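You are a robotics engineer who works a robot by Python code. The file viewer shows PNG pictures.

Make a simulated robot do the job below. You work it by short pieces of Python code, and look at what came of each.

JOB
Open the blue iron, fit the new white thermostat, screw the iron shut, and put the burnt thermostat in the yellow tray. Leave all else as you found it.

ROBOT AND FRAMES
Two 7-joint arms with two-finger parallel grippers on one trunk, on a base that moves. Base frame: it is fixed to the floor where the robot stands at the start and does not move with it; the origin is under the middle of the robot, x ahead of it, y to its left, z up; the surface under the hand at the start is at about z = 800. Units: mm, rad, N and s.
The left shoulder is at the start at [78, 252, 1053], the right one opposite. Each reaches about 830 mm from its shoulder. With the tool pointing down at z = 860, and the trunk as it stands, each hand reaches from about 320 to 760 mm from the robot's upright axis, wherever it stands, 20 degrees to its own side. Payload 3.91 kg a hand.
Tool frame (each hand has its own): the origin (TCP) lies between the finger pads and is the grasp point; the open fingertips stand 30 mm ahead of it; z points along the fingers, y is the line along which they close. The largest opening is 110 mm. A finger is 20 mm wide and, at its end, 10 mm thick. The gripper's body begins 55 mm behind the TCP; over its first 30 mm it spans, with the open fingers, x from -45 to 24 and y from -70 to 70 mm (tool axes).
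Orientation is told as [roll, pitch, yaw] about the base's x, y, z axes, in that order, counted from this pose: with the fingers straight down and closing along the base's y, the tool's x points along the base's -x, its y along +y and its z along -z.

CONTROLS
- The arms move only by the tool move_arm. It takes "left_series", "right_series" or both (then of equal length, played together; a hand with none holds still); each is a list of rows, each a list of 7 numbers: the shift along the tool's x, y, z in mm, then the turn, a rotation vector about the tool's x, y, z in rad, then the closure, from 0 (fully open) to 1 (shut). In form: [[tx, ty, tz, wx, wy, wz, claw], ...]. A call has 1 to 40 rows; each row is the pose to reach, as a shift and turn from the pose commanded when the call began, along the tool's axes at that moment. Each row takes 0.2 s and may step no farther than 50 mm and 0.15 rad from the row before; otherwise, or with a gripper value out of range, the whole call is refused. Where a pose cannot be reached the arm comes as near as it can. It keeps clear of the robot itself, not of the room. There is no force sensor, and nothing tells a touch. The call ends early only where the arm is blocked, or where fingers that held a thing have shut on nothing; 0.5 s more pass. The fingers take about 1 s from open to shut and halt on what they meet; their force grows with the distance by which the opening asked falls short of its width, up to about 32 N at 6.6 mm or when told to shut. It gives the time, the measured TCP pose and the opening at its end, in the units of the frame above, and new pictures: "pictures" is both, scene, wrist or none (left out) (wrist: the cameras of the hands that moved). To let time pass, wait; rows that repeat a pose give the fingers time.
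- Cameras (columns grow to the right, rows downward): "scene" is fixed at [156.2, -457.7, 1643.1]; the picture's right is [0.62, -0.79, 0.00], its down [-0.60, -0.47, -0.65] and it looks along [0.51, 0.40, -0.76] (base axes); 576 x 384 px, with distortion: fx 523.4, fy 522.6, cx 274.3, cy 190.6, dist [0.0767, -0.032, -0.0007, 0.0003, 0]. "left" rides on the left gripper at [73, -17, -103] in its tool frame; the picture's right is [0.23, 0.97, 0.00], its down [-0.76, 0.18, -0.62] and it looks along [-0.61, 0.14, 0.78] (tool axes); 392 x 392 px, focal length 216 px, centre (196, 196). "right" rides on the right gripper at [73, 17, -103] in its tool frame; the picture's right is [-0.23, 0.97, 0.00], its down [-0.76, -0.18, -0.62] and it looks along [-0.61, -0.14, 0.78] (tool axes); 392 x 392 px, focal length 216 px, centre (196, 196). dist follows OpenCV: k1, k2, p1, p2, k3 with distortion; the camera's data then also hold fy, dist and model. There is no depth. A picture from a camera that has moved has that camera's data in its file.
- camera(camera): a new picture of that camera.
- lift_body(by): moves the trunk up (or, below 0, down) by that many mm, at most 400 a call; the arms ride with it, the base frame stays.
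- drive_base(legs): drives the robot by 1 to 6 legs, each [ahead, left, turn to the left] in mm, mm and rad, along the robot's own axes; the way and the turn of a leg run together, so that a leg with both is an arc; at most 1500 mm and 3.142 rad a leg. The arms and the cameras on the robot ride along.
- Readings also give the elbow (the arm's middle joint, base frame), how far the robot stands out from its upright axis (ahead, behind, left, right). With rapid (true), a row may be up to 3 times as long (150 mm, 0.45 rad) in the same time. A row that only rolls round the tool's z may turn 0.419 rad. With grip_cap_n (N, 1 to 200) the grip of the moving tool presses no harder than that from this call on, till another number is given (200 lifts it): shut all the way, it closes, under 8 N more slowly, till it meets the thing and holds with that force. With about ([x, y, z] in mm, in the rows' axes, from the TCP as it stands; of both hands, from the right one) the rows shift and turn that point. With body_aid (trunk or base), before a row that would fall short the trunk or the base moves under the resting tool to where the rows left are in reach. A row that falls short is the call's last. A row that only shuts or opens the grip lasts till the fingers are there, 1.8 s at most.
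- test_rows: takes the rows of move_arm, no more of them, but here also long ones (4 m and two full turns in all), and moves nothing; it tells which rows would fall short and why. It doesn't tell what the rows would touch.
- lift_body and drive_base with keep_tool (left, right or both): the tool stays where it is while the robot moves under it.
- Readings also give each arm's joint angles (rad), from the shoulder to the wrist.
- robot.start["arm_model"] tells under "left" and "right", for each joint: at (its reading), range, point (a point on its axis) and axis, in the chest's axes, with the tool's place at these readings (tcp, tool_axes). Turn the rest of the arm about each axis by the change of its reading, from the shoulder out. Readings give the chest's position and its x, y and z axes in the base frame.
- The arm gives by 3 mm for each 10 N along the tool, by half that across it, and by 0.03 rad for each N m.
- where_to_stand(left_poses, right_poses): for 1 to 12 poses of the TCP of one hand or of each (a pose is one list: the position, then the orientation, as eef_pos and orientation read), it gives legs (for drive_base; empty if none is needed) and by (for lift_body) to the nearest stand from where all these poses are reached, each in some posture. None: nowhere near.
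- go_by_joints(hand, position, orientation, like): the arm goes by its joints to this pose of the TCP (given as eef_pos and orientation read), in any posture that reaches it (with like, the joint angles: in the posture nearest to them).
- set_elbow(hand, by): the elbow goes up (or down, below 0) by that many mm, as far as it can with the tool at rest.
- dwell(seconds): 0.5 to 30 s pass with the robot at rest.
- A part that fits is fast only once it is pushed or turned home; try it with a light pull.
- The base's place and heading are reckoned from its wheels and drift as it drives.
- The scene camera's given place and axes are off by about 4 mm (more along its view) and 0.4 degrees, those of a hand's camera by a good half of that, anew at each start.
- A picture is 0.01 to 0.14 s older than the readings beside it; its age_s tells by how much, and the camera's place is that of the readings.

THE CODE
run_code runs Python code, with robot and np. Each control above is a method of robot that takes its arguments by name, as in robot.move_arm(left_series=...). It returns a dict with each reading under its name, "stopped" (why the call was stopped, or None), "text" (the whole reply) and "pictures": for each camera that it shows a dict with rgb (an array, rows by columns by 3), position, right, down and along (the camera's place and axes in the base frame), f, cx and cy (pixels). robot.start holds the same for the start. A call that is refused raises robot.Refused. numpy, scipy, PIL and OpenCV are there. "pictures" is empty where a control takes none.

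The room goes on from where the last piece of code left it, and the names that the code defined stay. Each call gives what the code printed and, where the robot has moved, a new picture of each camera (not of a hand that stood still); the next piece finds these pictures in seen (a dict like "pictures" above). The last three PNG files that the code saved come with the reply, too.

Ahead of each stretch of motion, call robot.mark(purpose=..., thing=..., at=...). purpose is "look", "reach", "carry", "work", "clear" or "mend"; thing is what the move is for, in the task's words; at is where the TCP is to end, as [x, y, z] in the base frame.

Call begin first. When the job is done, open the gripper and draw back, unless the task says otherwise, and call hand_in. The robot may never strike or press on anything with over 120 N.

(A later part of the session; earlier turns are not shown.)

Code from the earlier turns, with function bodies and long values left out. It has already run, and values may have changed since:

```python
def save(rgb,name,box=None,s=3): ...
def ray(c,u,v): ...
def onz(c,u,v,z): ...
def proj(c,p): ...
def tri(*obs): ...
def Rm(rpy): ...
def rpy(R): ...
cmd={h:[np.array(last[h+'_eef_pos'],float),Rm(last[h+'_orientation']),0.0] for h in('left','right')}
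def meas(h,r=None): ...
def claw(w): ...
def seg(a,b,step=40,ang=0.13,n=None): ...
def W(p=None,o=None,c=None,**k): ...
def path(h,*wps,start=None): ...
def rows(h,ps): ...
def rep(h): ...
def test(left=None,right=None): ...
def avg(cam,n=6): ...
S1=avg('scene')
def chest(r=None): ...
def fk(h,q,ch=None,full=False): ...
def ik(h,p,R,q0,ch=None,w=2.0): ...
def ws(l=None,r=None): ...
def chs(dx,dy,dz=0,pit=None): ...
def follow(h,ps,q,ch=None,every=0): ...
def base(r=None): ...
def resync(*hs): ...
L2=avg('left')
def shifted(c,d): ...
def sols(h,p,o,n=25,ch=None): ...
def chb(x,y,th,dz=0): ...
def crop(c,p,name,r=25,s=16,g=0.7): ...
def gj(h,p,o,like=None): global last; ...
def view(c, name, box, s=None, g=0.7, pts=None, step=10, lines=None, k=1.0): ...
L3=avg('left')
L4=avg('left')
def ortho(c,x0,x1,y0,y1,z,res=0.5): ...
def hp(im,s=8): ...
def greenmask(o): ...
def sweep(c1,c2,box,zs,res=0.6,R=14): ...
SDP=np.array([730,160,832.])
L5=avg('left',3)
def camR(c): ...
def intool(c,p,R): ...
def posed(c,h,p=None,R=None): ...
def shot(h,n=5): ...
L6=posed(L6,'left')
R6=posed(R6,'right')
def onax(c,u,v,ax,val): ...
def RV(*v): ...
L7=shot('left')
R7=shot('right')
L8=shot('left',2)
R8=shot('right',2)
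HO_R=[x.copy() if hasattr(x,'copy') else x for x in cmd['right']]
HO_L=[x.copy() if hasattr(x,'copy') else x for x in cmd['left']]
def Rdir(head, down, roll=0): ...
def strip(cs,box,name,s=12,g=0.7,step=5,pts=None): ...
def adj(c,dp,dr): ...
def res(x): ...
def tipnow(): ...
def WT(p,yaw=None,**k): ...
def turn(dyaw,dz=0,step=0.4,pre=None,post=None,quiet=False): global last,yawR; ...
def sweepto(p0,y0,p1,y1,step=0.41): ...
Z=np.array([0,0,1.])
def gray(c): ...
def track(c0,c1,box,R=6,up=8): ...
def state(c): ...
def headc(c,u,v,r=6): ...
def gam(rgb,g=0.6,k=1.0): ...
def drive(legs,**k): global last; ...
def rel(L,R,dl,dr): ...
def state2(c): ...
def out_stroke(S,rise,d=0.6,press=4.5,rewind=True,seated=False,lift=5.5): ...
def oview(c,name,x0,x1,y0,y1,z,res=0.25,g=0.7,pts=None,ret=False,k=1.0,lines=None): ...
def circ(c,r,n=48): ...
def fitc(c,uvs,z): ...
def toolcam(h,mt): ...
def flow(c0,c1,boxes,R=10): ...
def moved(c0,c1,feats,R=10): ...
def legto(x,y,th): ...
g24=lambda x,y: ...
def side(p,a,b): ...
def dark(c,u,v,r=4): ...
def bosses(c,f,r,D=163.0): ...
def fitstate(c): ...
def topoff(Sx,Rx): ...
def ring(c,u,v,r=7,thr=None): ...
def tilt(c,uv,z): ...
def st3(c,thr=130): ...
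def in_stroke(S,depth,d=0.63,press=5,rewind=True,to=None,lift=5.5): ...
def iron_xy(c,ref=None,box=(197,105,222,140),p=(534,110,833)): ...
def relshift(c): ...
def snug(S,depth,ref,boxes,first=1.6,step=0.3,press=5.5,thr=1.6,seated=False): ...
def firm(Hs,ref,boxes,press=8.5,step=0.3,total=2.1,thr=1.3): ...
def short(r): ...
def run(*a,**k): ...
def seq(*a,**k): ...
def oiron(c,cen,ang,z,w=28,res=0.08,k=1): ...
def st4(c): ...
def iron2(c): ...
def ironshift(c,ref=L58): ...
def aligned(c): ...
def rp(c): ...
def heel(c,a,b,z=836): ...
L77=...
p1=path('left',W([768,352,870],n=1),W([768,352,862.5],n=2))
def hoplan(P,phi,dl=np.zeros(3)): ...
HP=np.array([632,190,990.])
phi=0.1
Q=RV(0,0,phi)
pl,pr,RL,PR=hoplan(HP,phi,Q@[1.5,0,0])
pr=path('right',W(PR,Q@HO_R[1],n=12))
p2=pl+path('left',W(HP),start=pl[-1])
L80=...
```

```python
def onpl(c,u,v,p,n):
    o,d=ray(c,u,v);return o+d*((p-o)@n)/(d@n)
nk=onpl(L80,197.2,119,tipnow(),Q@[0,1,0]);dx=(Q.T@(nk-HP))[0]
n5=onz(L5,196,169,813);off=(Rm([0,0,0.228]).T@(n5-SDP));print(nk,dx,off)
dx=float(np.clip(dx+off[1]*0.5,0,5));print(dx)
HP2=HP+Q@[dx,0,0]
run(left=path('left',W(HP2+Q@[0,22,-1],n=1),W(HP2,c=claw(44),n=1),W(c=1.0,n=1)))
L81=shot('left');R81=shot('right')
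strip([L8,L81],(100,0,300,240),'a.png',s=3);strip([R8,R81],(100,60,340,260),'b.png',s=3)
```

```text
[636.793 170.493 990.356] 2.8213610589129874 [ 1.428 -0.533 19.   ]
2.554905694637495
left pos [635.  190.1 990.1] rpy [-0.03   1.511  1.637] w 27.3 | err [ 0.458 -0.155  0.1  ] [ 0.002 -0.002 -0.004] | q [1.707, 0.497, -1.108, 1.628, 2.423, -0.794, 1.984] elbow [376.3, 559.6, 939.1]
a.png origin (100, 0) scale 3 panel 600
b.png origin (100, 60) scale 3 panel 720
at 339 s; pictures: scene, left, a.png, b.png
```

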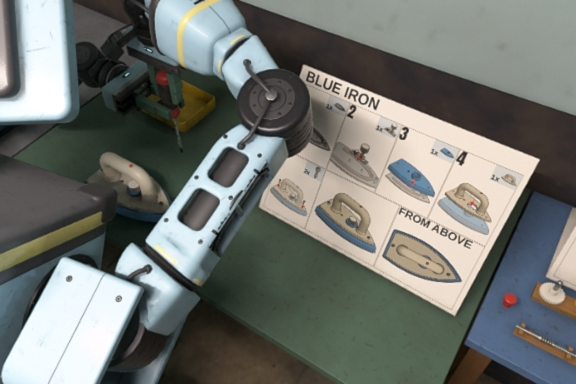

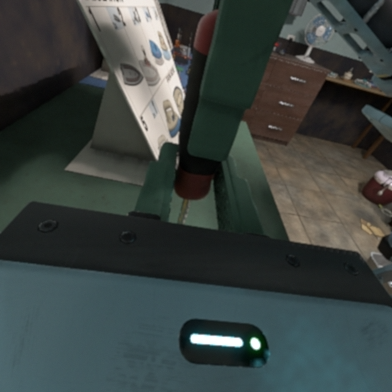

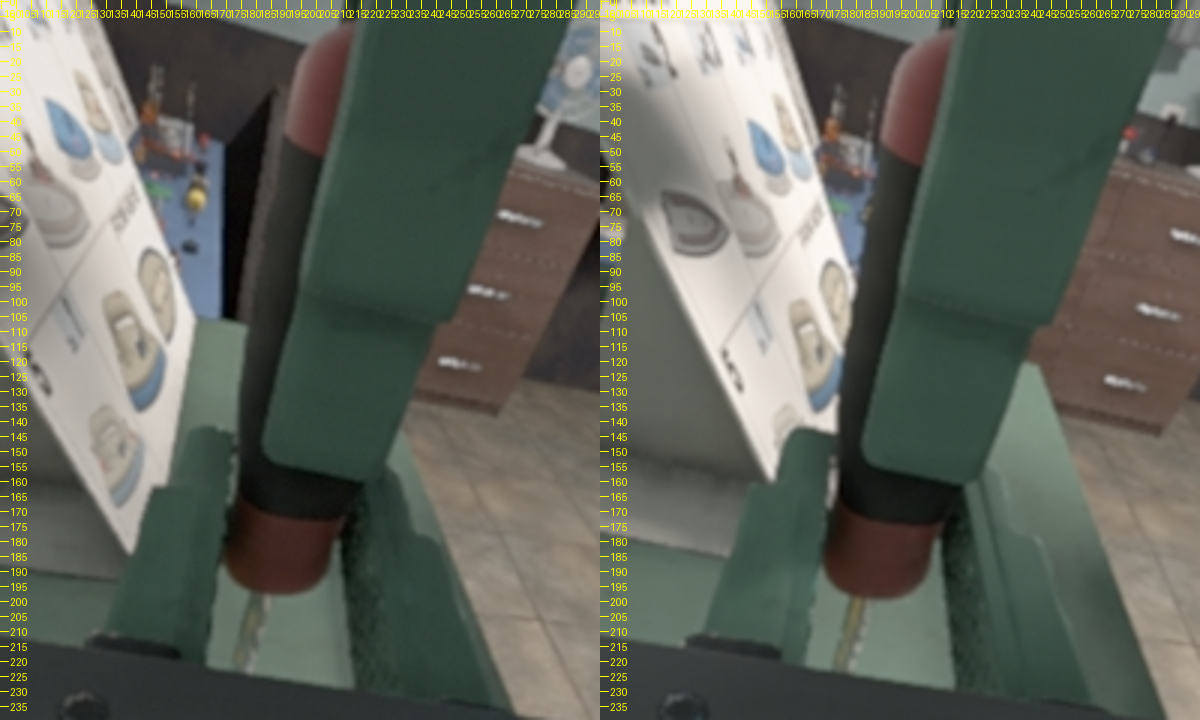

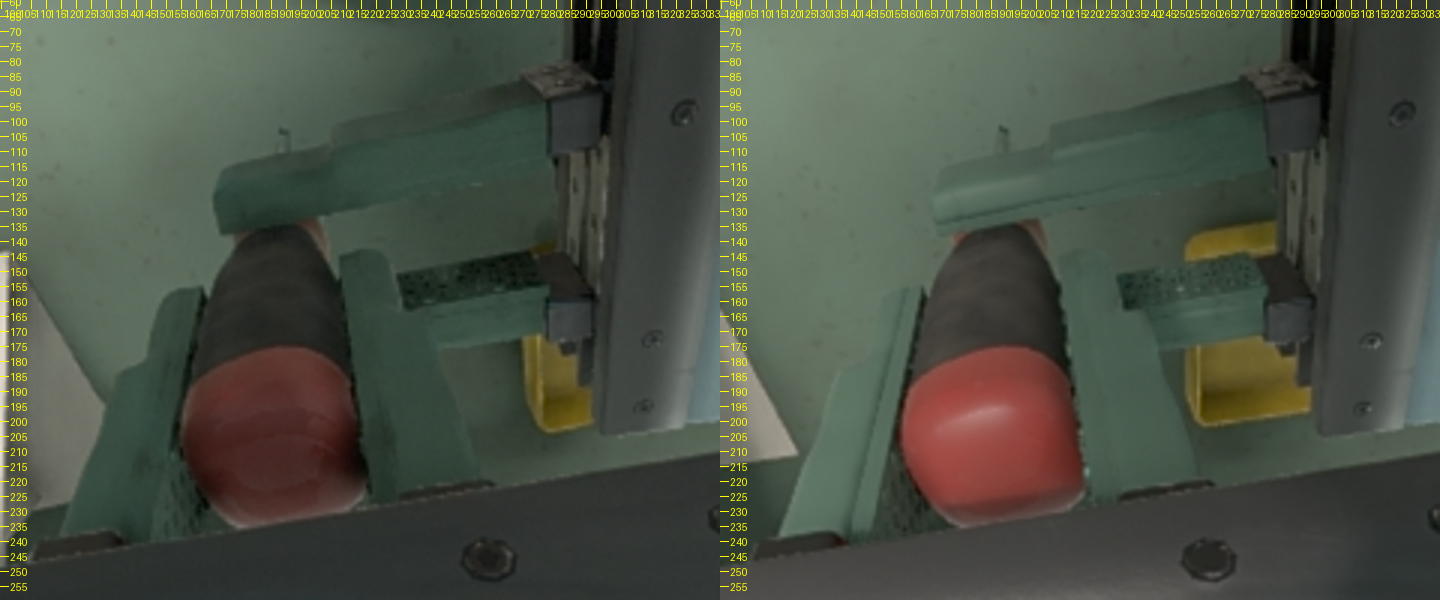

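```python
PRn=cmd['right'][0].copy()
RE=np.array([540,-190,1080.])
pr=path('right',W(c=claw(54),n=1),W(PRn+[0,0,68],n=2),W(PRn+[-10,-90,72],c=claw(80)),W(RE,[0,0,0.1],0.0))
tipL=cmd['left'][1].T@(tipnow()-cmd['left'][0]);buttL=cmd['left'][1].T@(tipnow()+Z*205-cmd['left'][0]);print(tipL,buttL)
SD2=SDP+[-4,1,0]
pl=path('left',W(SD2+[-12,4,60],[0,0,0.228]),W(SD2+[0,0,14],n=1))
print(np.array([np.r_[p[0]+p[1]@tipL,p[0]+p[1]@buttL] for p in pl]).round())
r=test(right=pr)
if 'every row' in r['text']:
    robot.mark(purpose='clear',thing='screwdriver (right hand lets go)',at=list(RE))
    run(right=pr)
    test(pl+path('left',W(SD2,n=2),start=pl[-1]))
    L82=shot('left');strip([L6,L82],(100,0,300,240),'a.png',s=3)
```

```text
[-123.262    3.47    27.078] [81.393  3.47  15.195]
[[ 644.  179.  858.  632.  162. 1062.]
 [ 656.  187.  852.  630.  155. 1053.]
 [ 669.  195.  847.  628.  149. 1043.]
 [ 682.  202.  844.  626.  143. 1032.]
 [ 696.  208.  841.  625.  139. 1021.]
 [ 710.  213.  840.  623.  135. 1008.]
 [ 724.  217.  840.  621.  132.  996.]
 [ 738.  220.  840.  620.  131.  983.]
 [ 752.  221.  842.  620.  130.  969.]
 [ 765.  221.  844.  620.  130.  956.]
 [ 778.  220.  847.  620.  131.  942.]
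 [ 791.  218.  850.  621.  134.  929.]
 [ 803.  215.  854.  623.  137.  915.]
 [ 814.  210.  857.  626.  140.  902.]
 [ 824.  204.  861.  630.  145.  889.]
 [ 833.  196.  865.  634.  150.  877.]
 [ 845.  192.  819.  646.  146.  831.]]
right hand would fall short: row 14 (row 14: joint 1, 6 at its end (1 is at the shoulder); short by 11.0 mm and 0.0 rad; another posture of the arm reaches the last pose; with body_aid the robot looks for a place from which the rows are in reach)
at 339 s; pictures: scene
```

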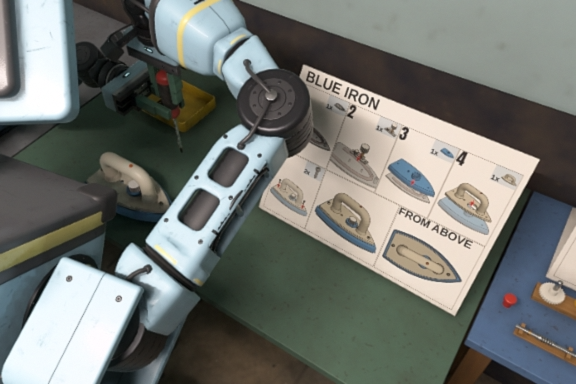

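```python
RE=np.array([560,-170,1040.])
pr=path('right',W(c=claw(54),n=1),W(PRn+[0,0,68],n=2),W(PRn+[-5,-90,70],c=claw(80)),W(RE,[0,0,0.1],0.0))
r=test(right=pr)
if 'every row' in r['text']:
    robot.mark(purpose='clear',thing='screwdriver (right hand lets go)',at=list(RE))
    run(right=pr)
    test(pl+path('left',W(SD2,n=2),start=pl[-1]))
    L82=shot('left');strip([L6,L82],(100,0,300,240),'a.png',s=3)
```

```text
every row is in reach
right pos [ 561.5 -168.  1038.5] rpy [ 0.008 -0.005  0.098] w 110.0 | err [ 1.5  2.  -1.5] [ 0.008 -0.004 -0.002] | q [2.552, 1.368, -1.398, 2.196, -1.143, 1.963, -2.059] elbow [429.7, -416.0, 1094.1]
every row is in reach
a.png origin (100, 0) scale 3 panel 600
at 343 s; pictures: scene, right, a.png
```

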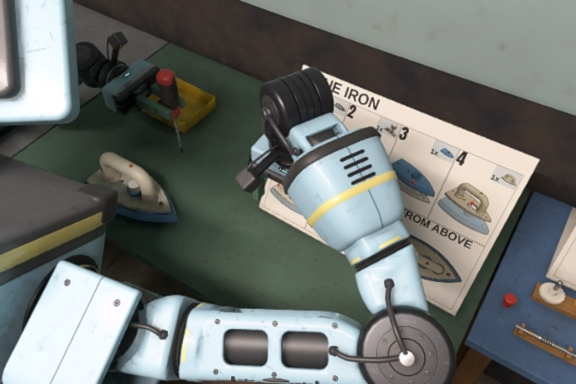

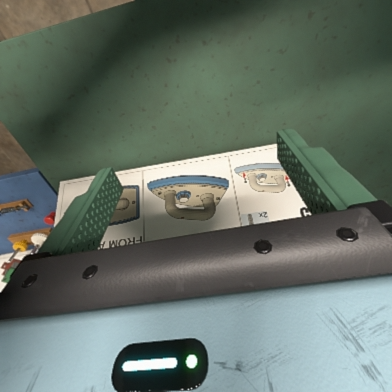

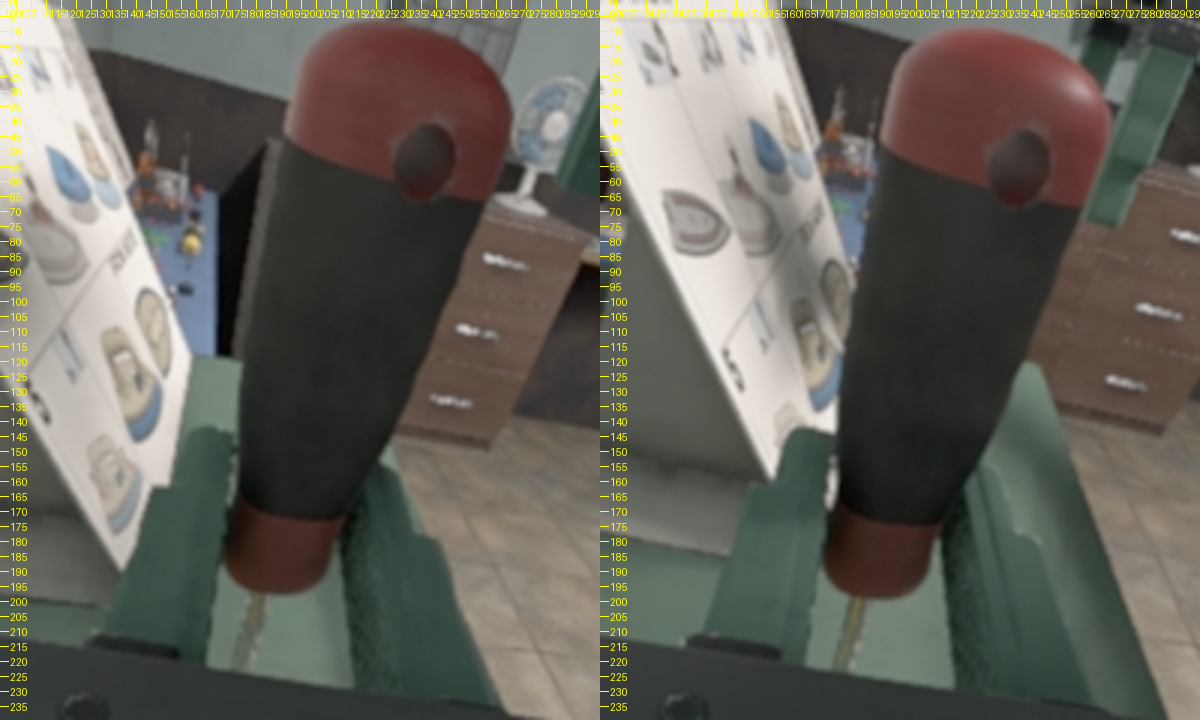

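```python
robot.mark(purpose='carry',thing='screwdriver back to its place',at=list(SD2))
run(left=pl+path('left',W(SD2+[0,0,-0.5],n=2),start=pl[-1]))
L83=shot('left');S83=avg('scene');strip([L5,L83],(100,0,300,240),'a.png',s=3);strip([S1,S83],(170,90,270,190),'b.png',s=6)
```

```text
left pos [724.7 161.7 832.6] rpy [-0.004 -0.002  0.23 ] w 27.3 | err [-1.3  0.7  1.1] [-0.003 -0.003  0.002] | q [2.126, -0.236, -1.682, 0.717, 1.642, -1.485, 0.925] elbow [468.0, 333.2, 1044.9]
a.png origin (100, 0) scale 3 panel 600
b.png origin (170, 90) scale 6 panel 600
at 348 s; pictures: scene, left, a.png, b.png
```

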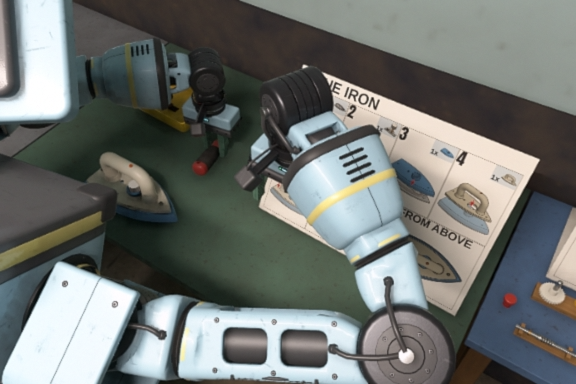

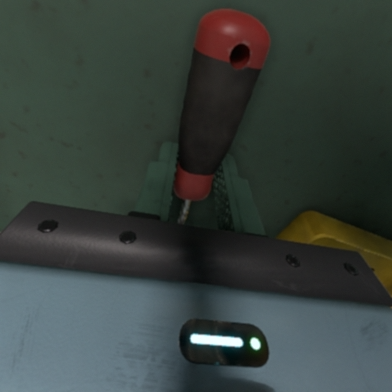

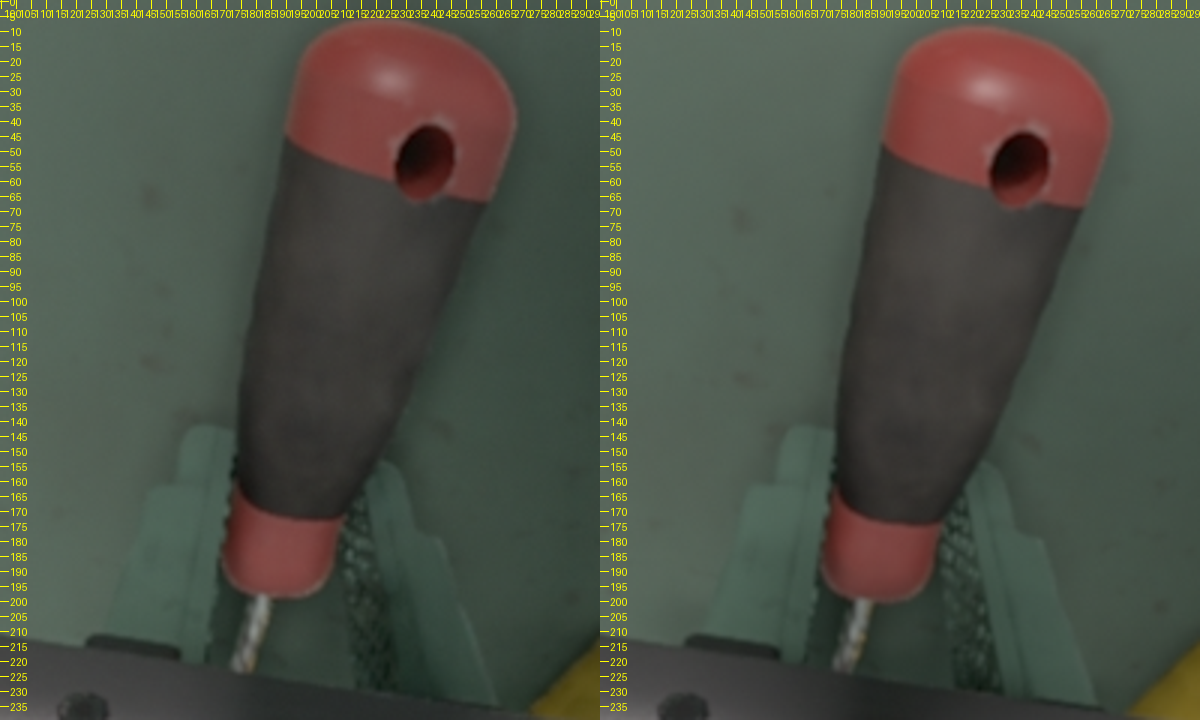

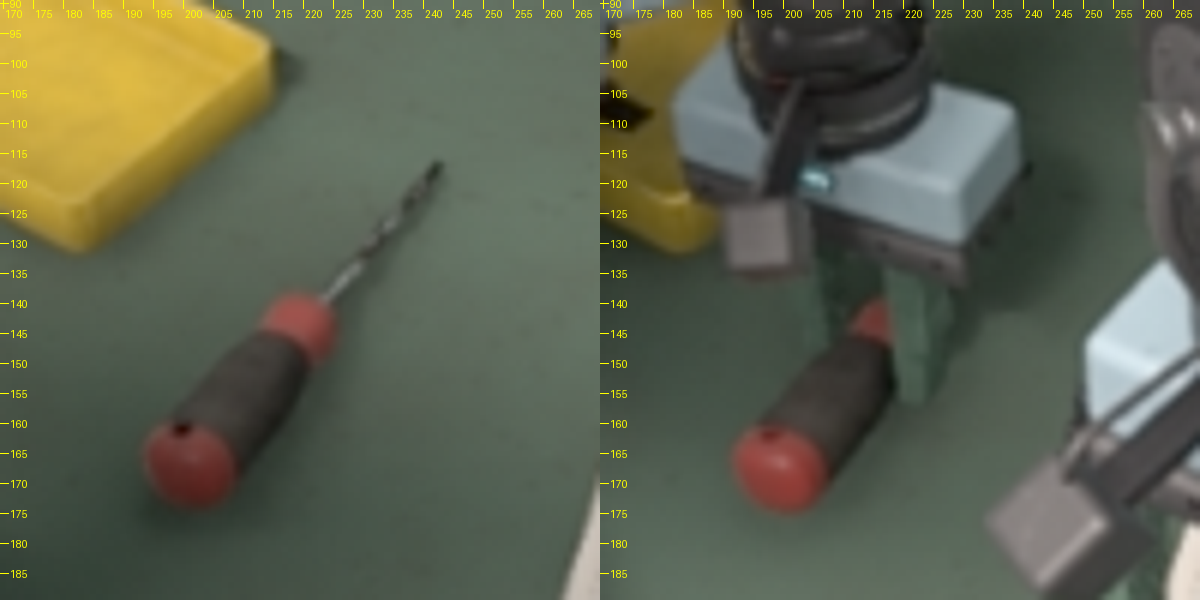

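```python
LE=np.array([610,300,1030.])
pl=path('left',W(c=claw(46),n=1),W(SD2+[-3,0,45],n=1),W(SD2+[-25,25,110],c=claw(70)),W(LE,[0,0,0.228],0.0))
if 'every row' in test(pl)['text']:
    robot.mark(purpose='clear',thing='screwdriver',at=list(LE))
    run(left=pl)
    L84=shot('left');S84=avg('scene')
    strip([S1,S84],(60,50,280,250),'a.png',s=4);view(L84,'b.png',(0,0,392,260),s=3)
```

```text
every row is in reach
left pos [ 611.6  299.6 1031. ] rpy [-0.005 -0.005  0.23 ] w 110.3 | err [ 1.6 -0.4  1. ] [-0.004 -0.006  0.002] | q [2.468, 0.37, -1.52, 1.525, 1.866, -1.744, 1.162] elbow [407.1, 528.6, 1159.3]
a.png origin (60, 50) scale 4 panel 880
b.png origin (0, 0) scale 3
at 350 s; pictures: scene, left, a.png, b.png
```

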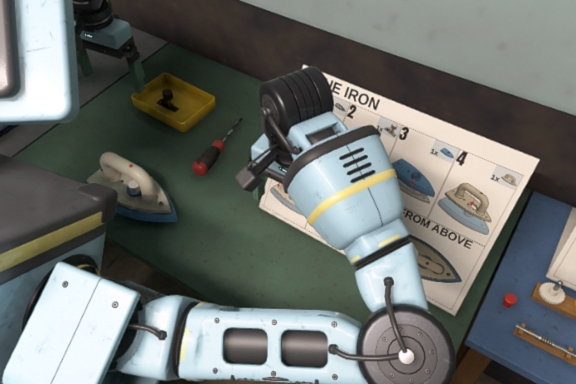

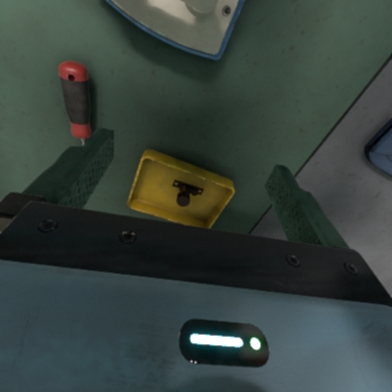

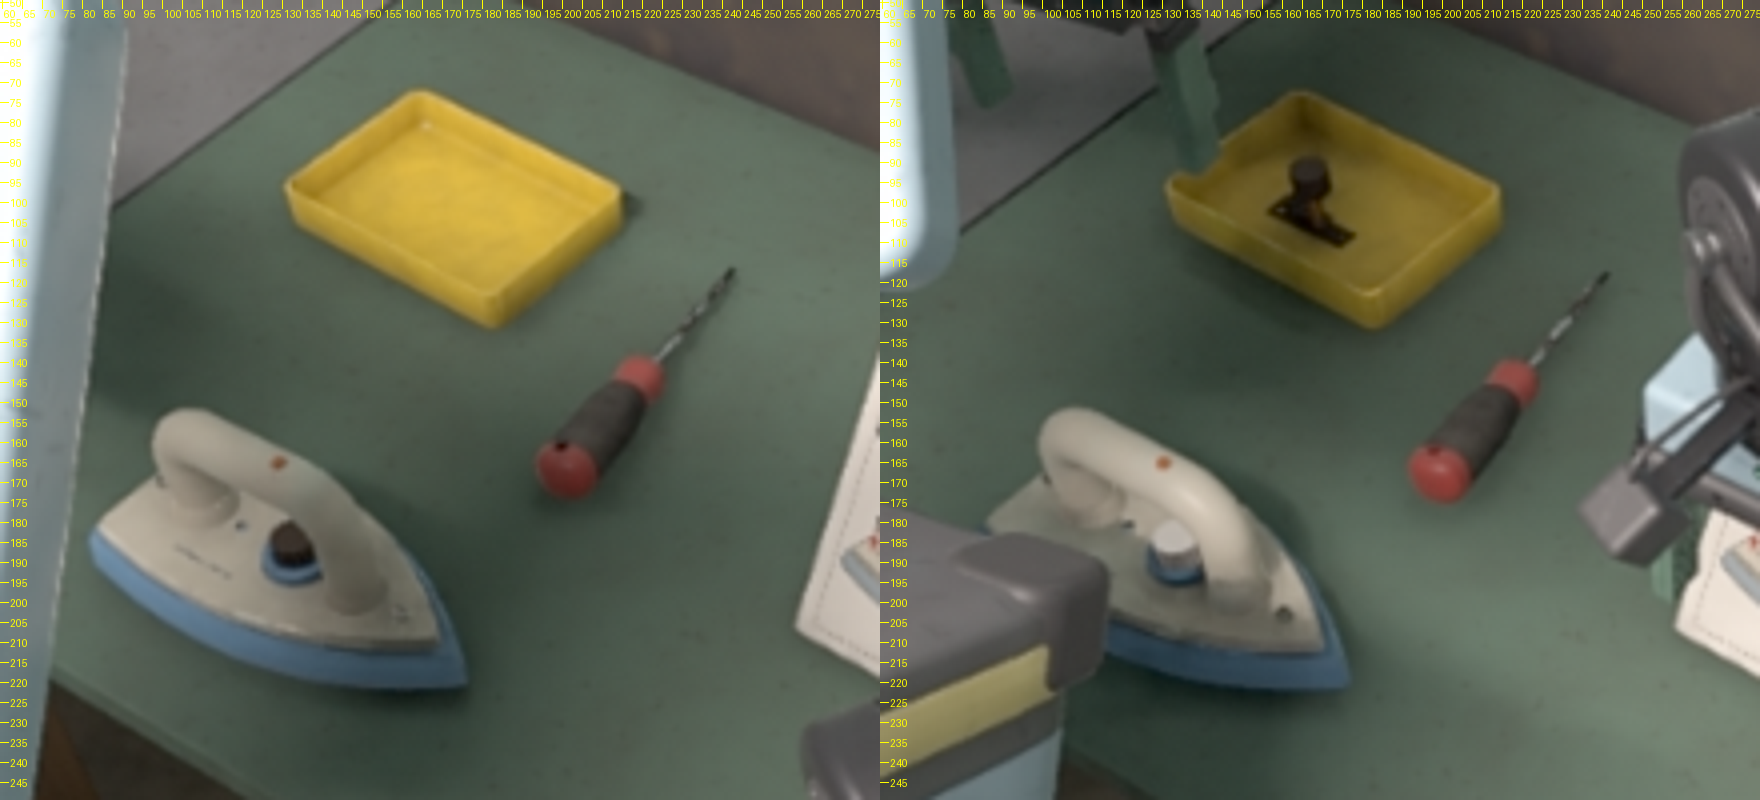

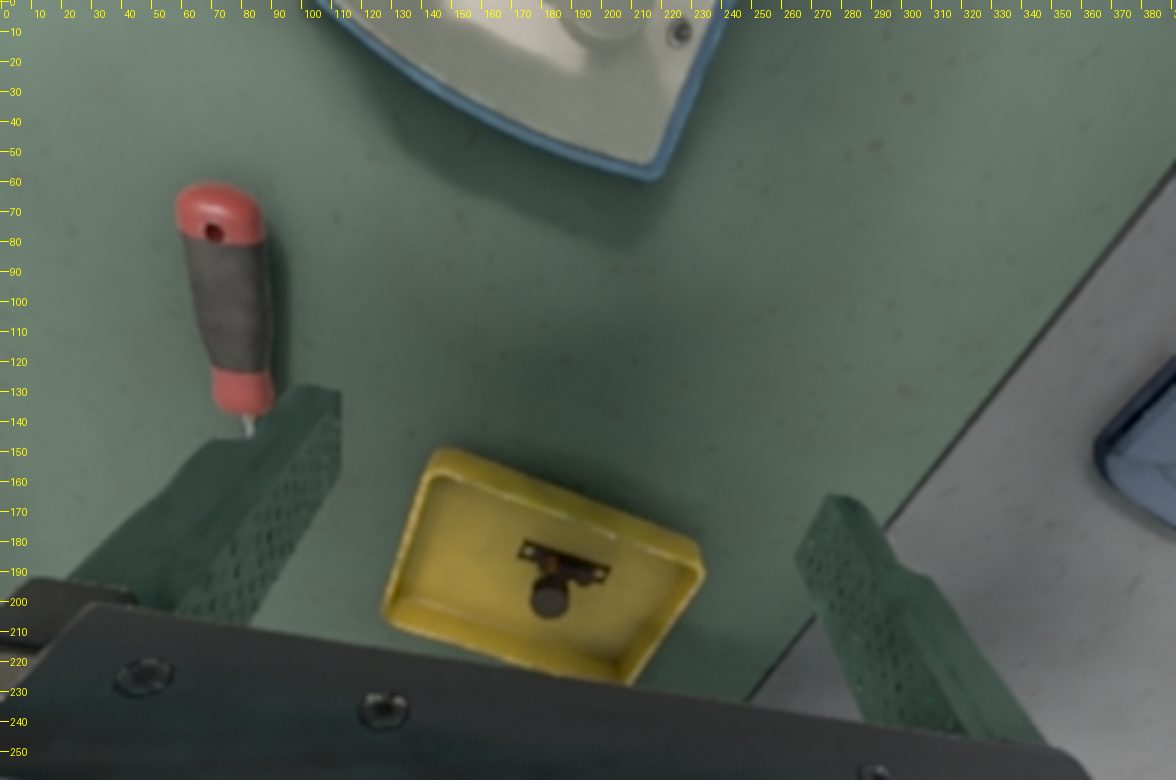

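```python
for nm,b in dict(board_low=(395,225,460,290),board_r=(480,150,540,200),blue_table=(500,280,565,345),tray=(170,115,200,134),sd=(192,138,226,176),nose=(150,195,180,225)).items():
    print(nm,track(S1,S84,b,R=5))
strip([S1,S84],(0,0,576,384),'a.png',s=1);strip([S1,S84],(85,150,185,228),'b.png',s=8)
```

```text
board_low (array([ 0.125, -0.125]), 0.21)
board_r (array([0., 0.]), 1.0)
blue_table (array([0., 0.]), 1.0)
tray (array([4.   , 0.625]), 0.9)
sd (array([-1.5  ,  0.875]), 0.54)
nose (array([0.5  , 0.375]), 0.82)
a.png origin (0, 0) scale 1 panel 576
b.png origin (85, 150) scale 8 panel 800
at 350 s; pictures: a.png, b.png
```

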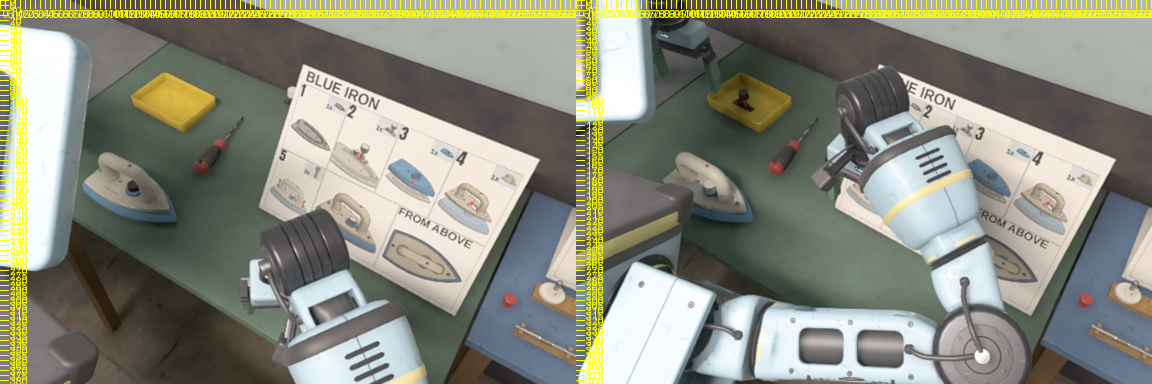

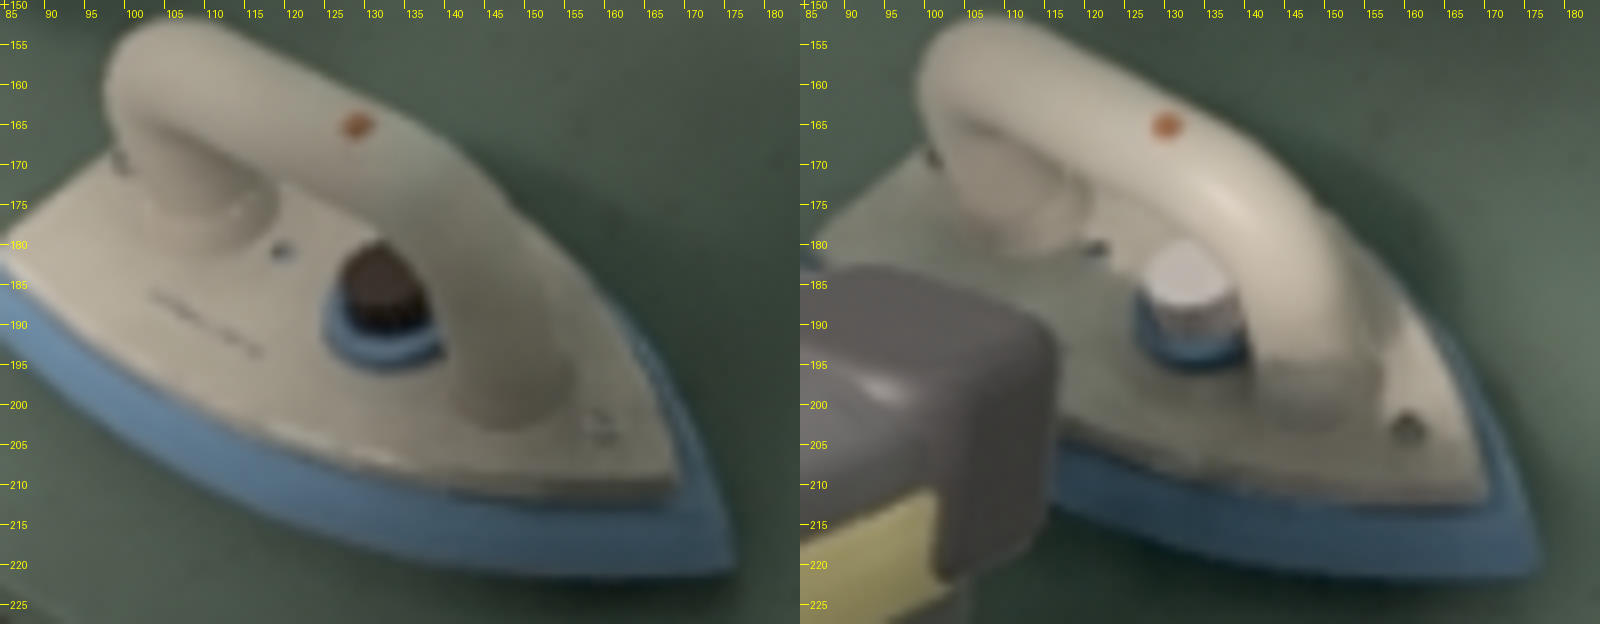

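Request:
hand_in()

```text
Handed in.
```

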